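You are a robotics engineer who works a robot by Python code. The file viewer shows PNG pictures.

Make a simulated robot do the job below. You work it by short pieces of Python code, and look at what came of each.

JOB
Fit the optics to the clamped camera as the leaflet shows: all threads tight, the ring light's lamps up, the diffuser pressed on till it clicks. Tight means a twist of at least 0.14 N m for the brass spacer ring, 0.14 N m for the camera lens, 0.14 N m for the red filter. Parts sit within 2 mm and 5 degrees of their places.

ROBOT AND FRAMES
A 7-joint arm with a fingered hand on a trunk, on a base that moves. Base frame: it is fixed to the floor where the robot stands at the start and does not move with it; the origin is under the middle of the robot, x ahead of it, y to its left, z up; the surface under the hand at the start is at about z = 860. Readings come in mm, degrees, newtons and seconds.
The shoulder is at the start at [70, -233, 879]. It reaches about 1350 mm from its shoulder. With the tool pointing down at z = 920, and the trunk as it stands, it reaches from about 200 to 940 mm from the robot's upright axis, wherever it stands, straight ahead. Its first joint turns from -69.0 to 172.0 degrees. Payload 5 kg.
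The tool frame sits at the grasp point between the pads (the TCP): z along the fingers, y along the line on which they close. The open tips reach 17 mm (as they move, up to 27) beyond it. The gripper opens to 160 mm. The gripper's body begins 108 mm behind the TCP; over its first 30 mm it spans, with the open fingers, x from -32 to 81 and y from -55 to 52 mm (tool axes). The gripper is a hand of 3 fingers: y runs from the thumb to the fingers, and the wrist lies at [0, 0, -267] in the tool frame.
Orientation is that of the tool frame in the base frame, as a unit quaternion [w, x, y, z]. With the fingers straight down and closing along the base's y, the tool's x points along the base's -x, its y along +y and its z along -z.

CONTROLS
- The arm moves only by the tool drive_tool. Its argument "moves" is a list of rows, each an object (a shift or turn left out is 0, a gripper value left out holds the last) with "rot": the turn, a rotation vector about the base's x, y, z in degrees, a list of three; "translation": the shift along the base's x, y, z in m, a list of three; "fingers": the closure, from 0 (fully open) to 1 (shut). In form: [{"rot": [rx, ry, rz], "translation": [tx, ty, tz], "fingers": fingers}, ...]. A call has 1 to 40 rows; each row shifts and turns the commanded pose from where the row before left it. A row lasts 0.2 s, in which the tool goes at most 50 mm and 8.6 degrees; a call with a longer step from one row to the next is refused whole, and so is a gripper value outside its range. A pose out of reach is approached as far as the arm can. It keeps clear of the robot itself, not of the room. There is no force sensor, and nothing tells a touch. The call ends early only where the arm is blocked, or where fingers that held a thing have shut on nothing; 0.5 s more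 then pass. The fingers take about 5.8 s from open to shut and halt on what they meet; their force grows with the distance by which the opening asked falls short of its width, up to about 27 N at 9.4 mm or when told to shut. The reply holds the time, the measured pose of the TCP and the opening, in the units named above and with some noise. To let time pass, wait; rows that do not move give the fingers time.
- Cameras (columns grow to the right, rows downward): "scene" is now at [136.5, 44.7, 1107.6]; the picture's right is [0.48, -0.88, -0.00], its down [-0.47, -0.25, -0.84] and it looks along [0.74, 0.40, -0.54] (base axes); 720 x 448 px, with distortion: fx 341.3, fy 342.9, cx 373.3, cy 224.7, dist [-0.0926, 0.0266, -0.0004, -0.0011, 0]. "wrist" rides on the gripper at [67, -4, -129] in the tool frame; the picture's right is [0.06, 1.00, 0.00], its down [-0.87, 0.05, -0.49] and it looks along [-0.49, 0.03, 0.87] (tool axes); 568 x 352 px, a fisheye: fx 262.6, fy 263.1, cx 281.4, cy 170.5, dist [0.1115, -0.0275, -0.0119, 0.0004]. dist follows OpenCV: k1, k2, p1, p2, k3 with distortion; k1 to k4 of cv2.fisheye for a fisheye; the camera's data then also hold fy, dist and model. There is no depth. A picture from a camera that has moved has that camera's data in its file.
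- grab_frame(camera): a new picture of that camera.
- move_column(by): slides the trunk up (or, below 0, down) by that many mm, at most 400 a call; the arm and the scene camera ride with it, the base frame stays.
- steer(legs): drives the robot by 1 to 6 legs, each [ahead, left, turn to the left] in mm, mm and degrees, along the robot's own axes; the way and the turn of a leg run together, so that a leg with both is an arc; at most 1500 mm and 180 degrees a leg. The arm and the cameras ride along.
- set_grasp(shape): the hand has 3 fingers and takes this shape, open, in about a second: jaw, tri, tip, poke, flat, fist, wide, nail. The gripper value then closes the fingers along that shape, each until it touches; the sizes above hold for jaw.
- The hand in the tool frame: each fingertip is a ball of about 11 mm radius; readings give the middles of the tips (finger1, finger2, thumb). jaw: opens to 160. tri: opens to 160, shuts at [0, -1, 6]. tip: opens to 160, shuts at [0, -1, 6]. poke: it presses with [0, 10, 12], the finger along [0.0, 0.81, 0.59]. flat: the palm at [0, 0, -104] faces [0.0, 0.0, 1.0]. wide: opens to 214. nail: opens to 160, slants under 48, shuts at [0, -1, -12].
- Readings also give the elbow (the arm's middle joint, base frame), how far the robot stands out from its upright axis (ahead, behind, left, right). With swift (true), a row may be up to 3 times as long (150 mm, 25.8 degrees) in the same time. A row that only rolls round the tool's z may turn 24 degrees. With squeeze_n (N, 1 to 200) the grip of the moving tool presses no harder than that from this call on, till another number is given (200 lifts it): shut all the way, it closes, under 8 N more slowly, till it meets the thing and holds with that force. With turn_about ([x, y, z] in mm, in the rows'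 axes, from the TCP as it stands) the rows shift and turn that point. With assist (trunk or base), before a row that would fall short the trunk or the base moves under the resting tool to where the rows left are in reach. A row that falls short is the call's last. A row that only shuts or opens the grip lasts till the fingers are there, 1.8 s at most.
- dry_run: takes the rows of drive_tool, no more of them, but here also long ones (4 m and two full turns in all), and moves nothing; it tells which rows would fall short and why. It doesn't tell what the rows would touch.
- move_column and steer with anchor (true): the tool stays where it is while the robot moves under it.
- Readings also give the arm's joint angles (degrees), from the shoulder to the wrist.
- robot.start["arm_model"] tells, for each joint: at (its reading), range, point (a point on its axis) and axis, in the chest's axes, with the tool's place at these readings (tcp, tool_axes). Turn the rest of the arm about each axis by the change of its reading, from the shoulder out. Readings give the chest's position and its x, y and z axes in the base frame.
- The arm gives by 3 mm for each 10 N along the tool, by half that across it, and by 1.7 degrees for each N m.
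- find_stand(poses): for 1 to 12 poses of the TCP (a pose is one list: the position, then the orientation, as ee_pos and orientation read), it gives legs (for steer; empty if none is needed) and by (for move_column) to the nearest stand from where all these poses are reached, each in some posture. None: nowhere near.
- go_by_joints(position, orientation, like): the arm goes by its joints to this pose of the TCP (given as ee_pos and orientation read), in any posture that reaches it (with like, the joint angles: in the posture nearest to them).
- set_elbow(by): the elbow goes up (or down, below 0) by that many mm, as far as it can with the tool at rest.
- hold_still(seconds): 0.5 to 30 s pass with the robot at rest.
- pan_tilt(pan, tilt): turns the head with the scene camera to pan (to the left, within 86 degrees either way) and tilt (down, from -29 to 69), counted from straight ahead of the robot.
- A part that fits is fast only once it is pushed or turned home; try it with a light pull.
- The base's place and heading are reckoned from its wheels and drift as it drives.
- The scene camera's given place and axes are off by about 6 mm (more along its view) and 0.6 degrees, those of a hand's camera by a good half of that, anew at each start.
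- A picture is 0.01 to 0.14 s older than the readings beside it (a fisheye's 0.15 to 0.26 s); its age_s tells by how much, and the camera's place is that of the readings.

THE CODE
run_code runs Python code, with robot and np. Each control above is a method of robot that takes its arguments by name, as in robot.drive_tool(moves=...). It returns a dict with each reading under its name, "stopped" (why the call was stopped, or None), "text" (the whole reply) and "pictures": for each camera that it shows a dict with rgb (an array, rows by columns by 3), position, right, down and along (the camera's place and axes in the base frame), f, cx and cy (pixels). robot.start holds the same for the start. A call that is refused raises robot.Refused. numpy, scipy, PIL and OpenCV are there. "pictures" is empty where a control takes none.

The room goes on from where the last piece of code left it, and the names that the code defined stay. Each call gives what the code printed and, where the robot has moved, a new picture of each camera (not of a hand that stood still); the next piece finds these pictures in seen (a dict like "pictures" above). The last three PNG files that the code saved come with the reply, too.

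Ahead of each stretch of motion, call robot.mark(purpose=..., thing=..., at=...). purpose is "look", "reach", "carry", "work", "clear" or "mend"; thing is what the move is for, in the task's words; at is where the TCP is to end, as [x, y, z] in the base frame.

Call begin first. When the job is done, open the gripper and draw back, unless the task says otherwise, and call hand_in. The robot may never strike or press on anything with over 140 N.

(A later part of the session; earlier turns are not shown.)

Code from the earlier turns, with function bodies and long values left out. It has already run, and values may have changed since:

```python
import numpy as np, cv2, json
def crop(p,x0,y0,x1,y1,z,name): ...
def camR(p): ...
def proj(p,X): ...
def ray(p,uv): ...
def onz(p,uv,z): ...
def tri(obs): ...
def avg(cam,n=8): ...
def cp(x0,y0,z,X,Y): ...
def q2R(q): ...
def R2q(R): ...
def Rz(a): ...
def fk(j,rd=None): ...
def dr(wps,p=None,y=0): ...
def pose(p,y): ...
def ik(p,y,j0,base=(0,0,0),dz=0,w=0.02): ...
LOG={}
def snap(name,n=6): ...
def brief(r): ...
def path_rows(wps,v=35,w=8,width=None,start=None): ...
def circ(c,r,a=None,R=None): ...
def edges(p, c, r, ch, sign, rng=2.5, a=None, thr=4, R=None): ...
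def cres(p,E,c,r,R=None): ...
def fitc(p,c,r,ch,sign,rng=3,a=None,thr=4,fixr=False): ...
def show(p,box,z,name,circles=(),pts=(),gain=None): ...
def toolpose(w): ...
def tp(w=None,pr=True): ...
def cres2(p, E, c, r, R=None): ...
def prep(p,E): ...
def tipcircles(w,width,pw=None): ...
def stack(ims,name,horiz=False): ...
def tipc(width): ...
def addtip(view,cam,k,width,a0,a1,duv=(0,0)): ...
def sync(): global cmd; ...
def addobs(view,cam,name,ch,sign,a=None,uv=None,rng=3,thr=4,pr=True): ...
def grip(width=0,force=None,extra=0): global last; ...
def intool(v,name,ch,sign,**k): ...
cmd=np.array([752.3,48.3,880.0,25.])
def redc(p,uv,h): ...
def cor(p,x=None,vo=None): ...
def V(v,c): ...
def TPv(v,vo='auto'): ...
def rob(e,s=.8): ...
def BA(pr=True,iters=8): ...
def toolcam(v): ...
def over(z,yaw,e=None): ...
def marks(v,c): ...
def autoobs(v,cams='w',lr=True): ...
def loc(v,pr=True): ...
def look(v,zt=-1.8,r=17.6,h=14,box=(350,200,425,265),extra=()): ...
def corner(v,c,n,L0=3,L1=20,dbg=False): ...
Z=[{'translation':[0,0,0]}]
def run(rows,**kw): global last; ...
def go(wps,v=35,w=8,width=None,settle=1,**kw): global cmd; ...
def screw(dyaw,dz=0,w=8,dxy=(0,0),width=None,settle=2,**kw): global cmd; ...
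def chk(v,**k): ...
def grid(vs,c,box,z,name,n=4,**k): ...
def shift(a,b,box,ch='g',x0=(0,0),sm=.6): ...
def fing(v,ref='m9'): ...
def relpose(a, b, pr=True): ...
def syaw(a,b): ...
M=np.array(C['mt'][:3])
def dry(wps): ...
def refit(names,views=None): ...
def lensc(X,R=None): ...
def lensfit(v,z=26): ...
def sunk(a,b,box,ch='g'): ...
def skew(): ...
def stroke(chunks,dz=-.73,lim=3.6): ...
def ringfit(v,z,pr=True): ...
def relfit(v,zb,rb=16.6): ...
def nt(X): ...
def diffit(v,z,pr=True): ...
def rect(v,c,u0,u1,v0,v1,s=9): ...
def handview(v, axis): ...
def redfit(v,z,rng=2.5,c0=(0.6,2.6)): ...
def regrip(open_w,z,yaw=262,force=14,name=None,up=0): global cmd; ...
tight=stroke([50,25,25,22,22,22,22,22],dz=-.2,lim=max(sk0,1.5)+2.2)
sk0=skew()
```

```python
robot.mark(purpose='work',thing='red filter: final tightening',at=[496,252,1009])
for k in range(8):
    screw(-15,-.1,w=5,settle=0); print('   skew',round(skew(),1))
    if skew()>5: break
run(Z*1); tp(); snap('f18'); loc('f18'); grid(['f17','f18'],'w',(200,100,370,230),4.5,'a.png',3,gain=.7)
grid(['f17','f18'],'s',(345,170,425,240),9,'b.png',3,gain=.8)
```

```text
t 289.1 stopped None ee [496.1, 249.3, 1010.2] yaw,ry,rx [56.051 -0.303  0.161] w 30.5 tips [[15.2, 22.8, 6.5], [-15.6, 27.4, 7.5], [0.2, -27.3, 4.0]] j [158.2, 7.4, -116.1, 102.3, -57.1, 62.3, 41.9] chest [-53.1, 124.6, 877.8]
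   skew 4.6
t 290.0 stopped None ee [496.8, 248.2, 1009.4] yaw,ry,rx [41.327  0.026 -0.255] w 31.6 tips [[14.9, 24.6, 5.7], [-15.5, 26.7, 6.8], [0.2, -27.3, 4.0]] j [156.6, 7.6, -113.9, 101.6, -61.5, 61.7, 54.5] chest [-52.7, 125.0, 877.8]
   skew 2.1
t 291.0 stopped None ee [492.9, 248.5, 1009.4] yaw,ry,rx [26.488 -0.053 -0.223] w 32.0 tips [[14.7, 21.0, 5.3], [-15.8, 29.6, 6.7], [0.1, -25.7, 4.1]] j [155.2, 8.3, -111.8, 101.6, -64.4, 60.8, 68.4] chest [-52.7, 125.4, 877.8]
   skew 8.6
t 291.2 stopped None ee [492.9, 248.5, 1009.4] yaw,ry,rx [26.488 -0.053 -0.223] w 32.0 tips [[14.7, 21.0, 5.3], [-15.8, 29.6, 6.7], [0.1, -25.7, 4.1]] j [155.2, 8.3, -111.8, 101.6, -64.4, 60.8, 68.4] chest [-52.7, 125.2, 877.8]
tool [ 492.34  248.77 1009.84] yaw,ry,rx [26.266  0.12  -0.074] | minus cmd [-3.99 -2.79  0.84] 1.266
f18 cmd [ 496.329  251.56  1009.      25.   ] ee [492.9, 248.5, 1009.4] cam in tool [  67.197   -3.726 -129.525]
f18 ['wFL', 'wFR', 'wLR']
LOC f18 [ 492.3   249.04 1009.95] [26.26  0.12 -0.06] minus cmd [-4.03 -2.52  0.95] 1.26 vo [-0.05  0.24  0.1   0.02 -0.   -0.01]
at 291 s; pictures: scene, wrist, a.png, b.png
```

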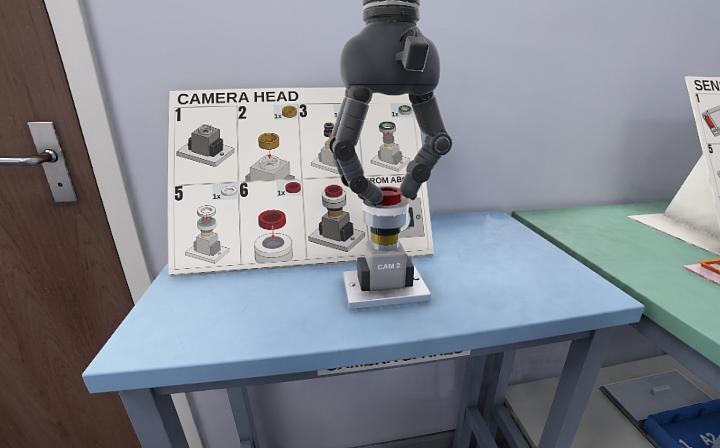

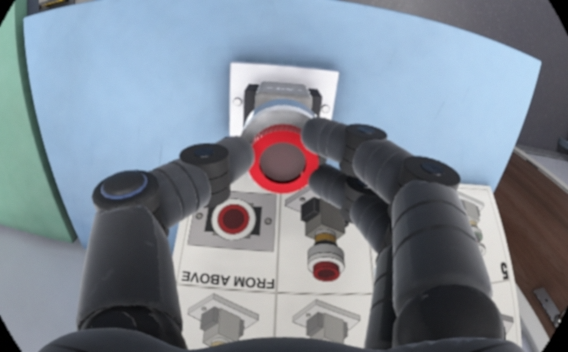

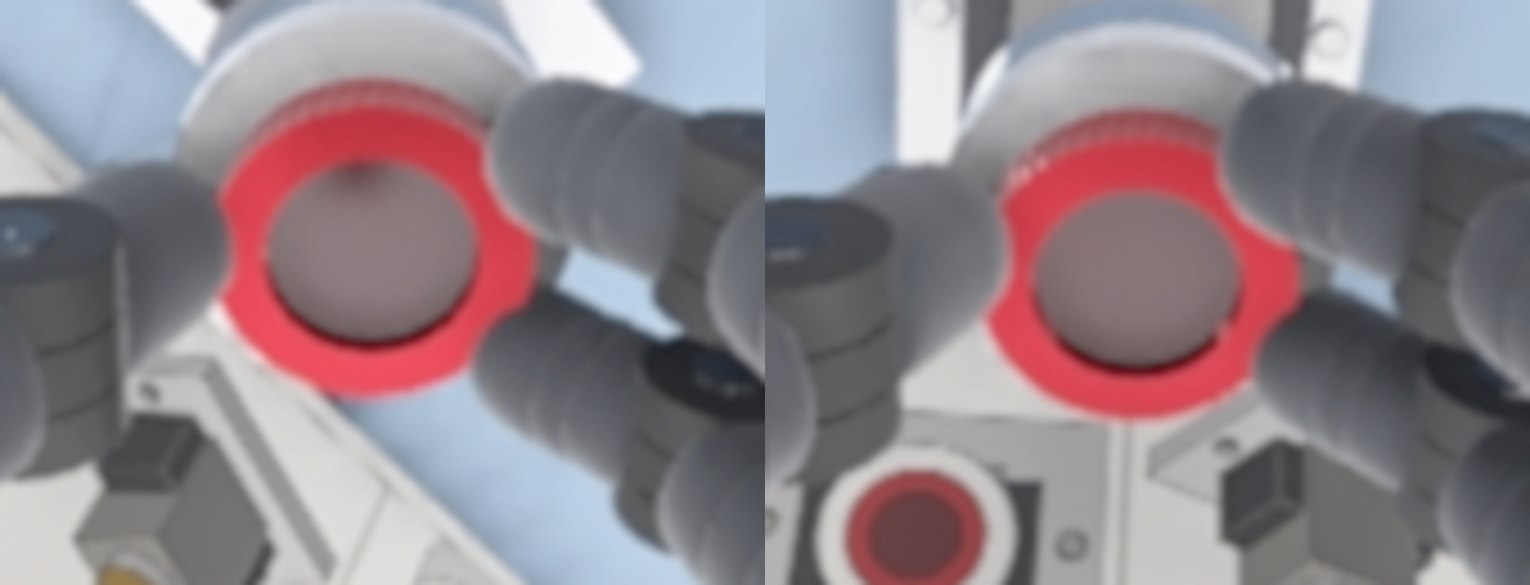

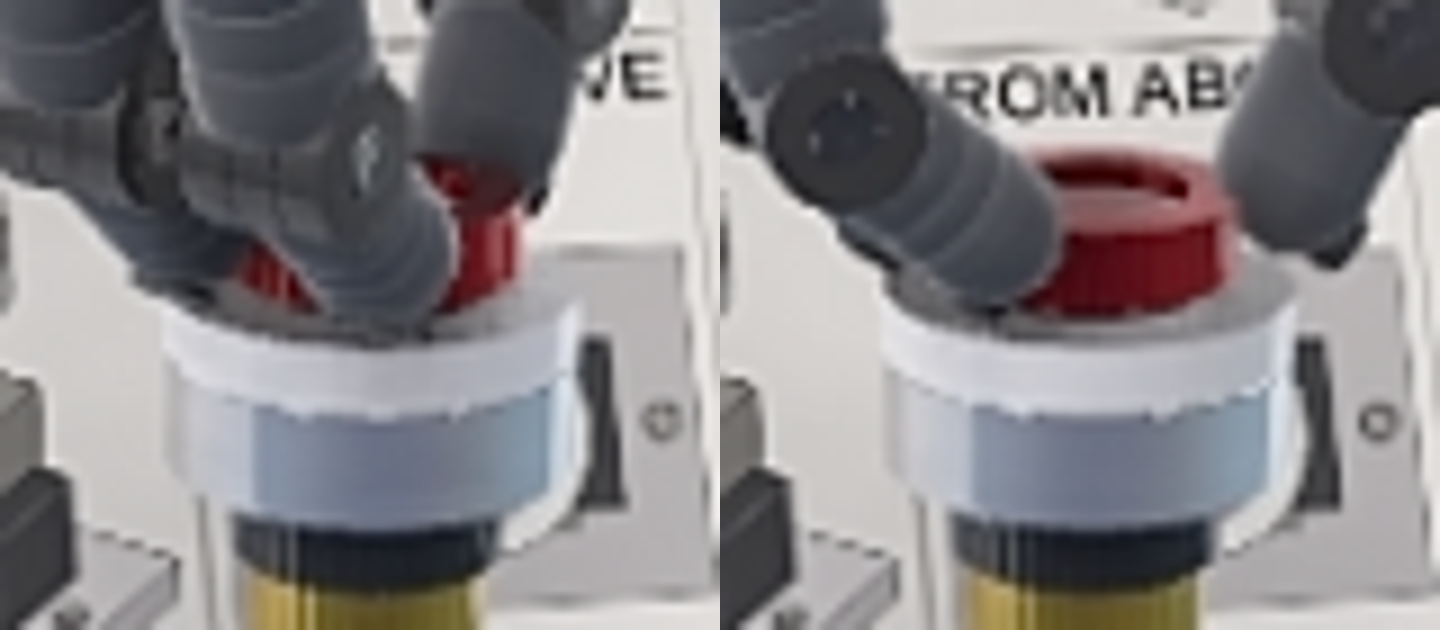

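```python
robot.mark(purpose='clear',thing='red filter',at=[490,215,1110])
grip(52,extra=1); tp(); snap('f19'); loc('f19'); relpose('f18','f19')
go([np.r_[cmd[:2],1045,25],(490,215,1110,25)],v=12,width=160,settle=2); snap('end'); loc('end')
cs=[(M+[0,0,14.2],17.5),(M+[0,0,29.7],29),(M+[0,0,54.3],29),(M+[0,0,66.7],21)]
stack([show(V('end','s'),(345,175,425,265),9,None,gain=.8),show(V('end','s'),(345,175,425,265),9,None,gain=.8,circles=cs)],'a.png',True)
show(V('end','w'),(240,50,400,190),6,'b.png',circles=cs[2:])
o=fitc(V('end','w'),M+[0,0,66.7],21,'red',-1); print('filter',o[0]-M,o[1])
print('leaflet vs fixture',shift(LOG['start']['s'],LOG['end']['s'],(175,120,300,260))[0],shift(LOG['start']['s'],LOG['end']['s'],(345,270,435,312))[0])
sunk('d8','end',(374,224,400,232))
```

```text
t 292.6 stopped None ee [498.6, 248.9, 1008.7] yaw,ry,rx [25.294  0.025  0.112] w 51.7 tips [[15.6, 37.4, 5.6], [-14.6, 36.8, 6.0], [-0.6, -36.9, 4.4]] j [154.9, 8.4, -111.7, 101.5, -64.5, 60.5, 69.4] chest [-51.3, 125.9, 877.2]
tool [ 495.85  248.99 1009.72] yaw,ry,rx [25.226  0.159  0.142] | minus cmd [-0.48 -2.57  0.72] 0.226
f19 cmd [ 496.329  251.56  1009.      25.   ] ee [498.6, 248.9, 1008.7] cam in tool [  69.209   -2.849 -130.136]
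f19 ['wFL', 'wFR', 'wLR']
LOC f19 [ 496.5   249.91 1009.37] [25.24  0.13  0.18] minus cmd [ 0.17 -1.65  0.37] 0.24 vo [ 0.6   0.82 -0.39  0.04 -0.02  0.01]
f18 -> f19 7497 dp [ 4.08  0.93 -0.94] drot [ 0.207 -0.036 -1.035] res 0.086
t 295.5 stopped None ee [492.1, 214.9, 1109.4] yaw,ry,rx [25.294  0.025  0.112] w 159.7 tips [[14.1, 91.5, 7.1], [-14.8, 89.5, 6.4], [0.4, -92.0, 5.3]] j [164.6, 6.5, -119.8, 94.0, -69.6, 72.2, 55.1] chest [-51.7, 125.9, 877.3]
end cmd [ 490.  215. 1110.   25.] ee [492.1, 214.9, 1109.4] cam in tool [  67.61    -4.379 -130.138]
end ['wFL', 'wFR', 'wBR', 'wLR']
LOC end [ 491.36  215.19 1109.64] [25.24  0.14  0.18] minus cmd [ 1.36  0.19 -0.36] 0.24 vo [-0.13  0.79 -0.82  0.04  0.02  0.02]
filter [ 0.387  0.481 66.7  ] 21.036591283576968
leaflet vs fixture [-0.09  0.13] [-0.47 -0.13]
d8 end sunk mm [-0.04  0.05] 0.14
at 296 s; pictures: scene, wrist, a.png, b.png
```

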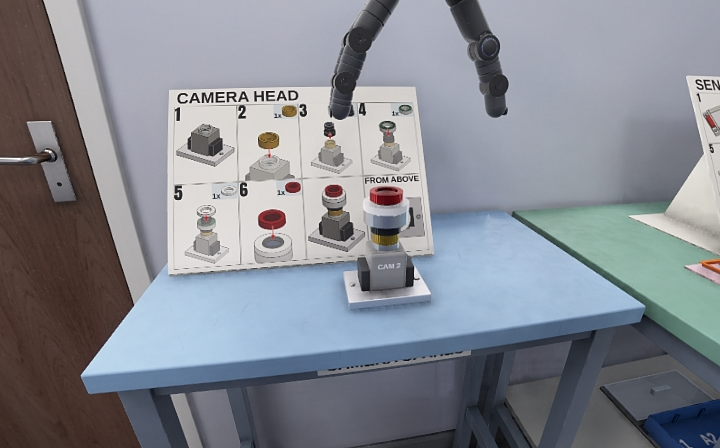

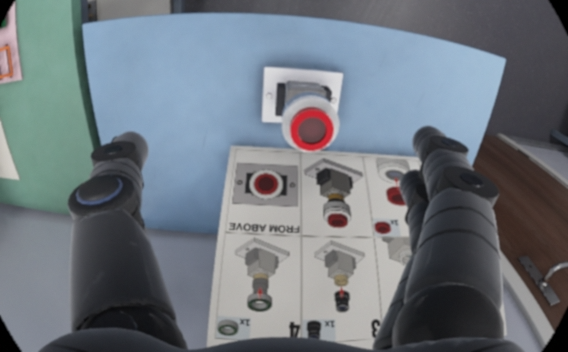

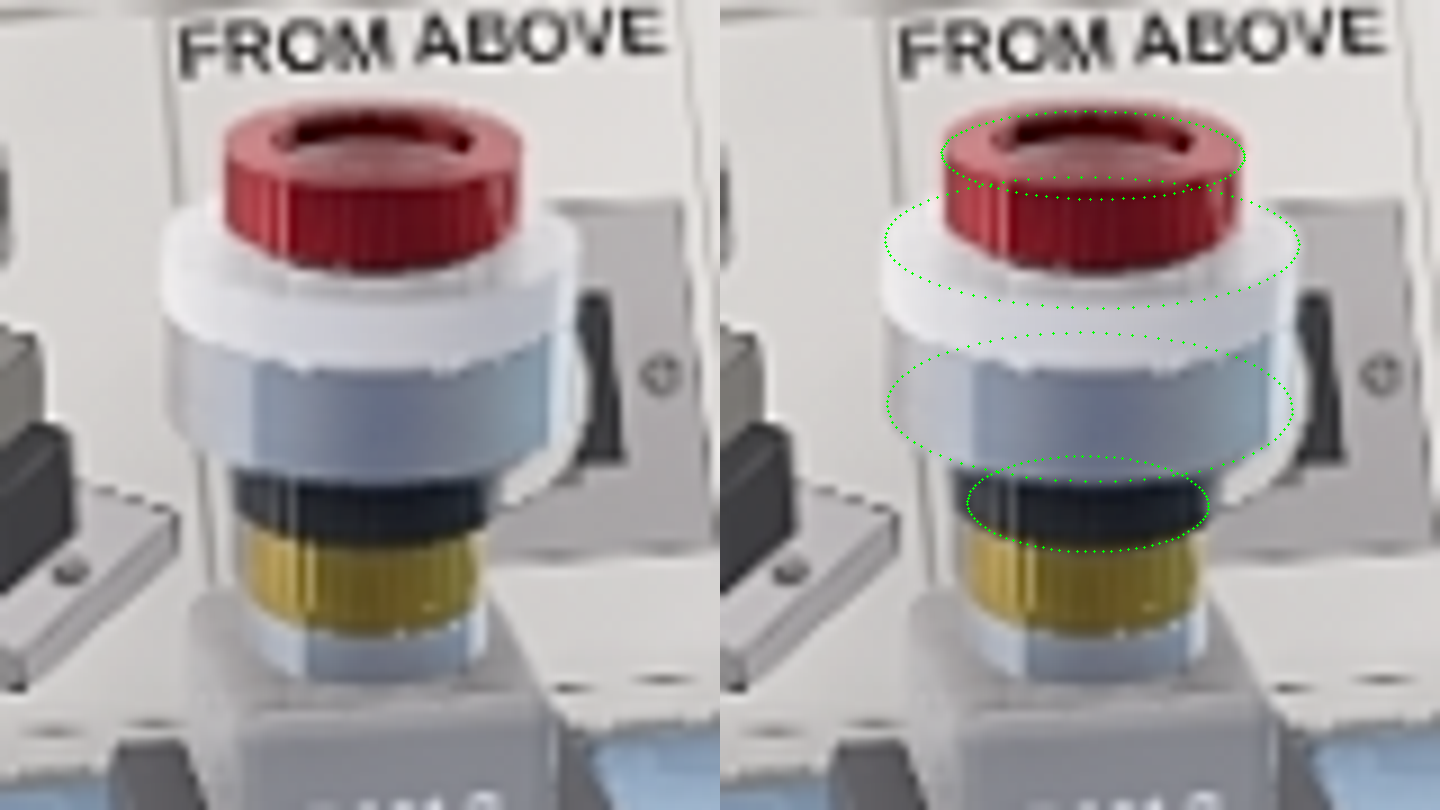

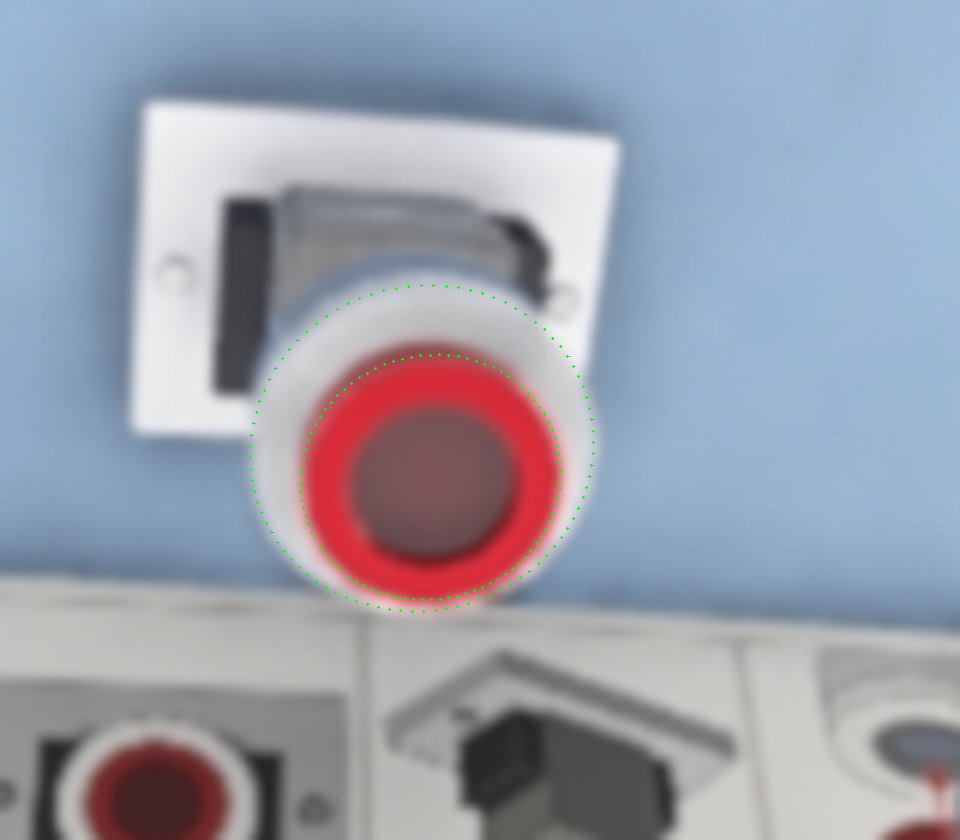

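Request:
hand_in()

```text
Handed in.
```

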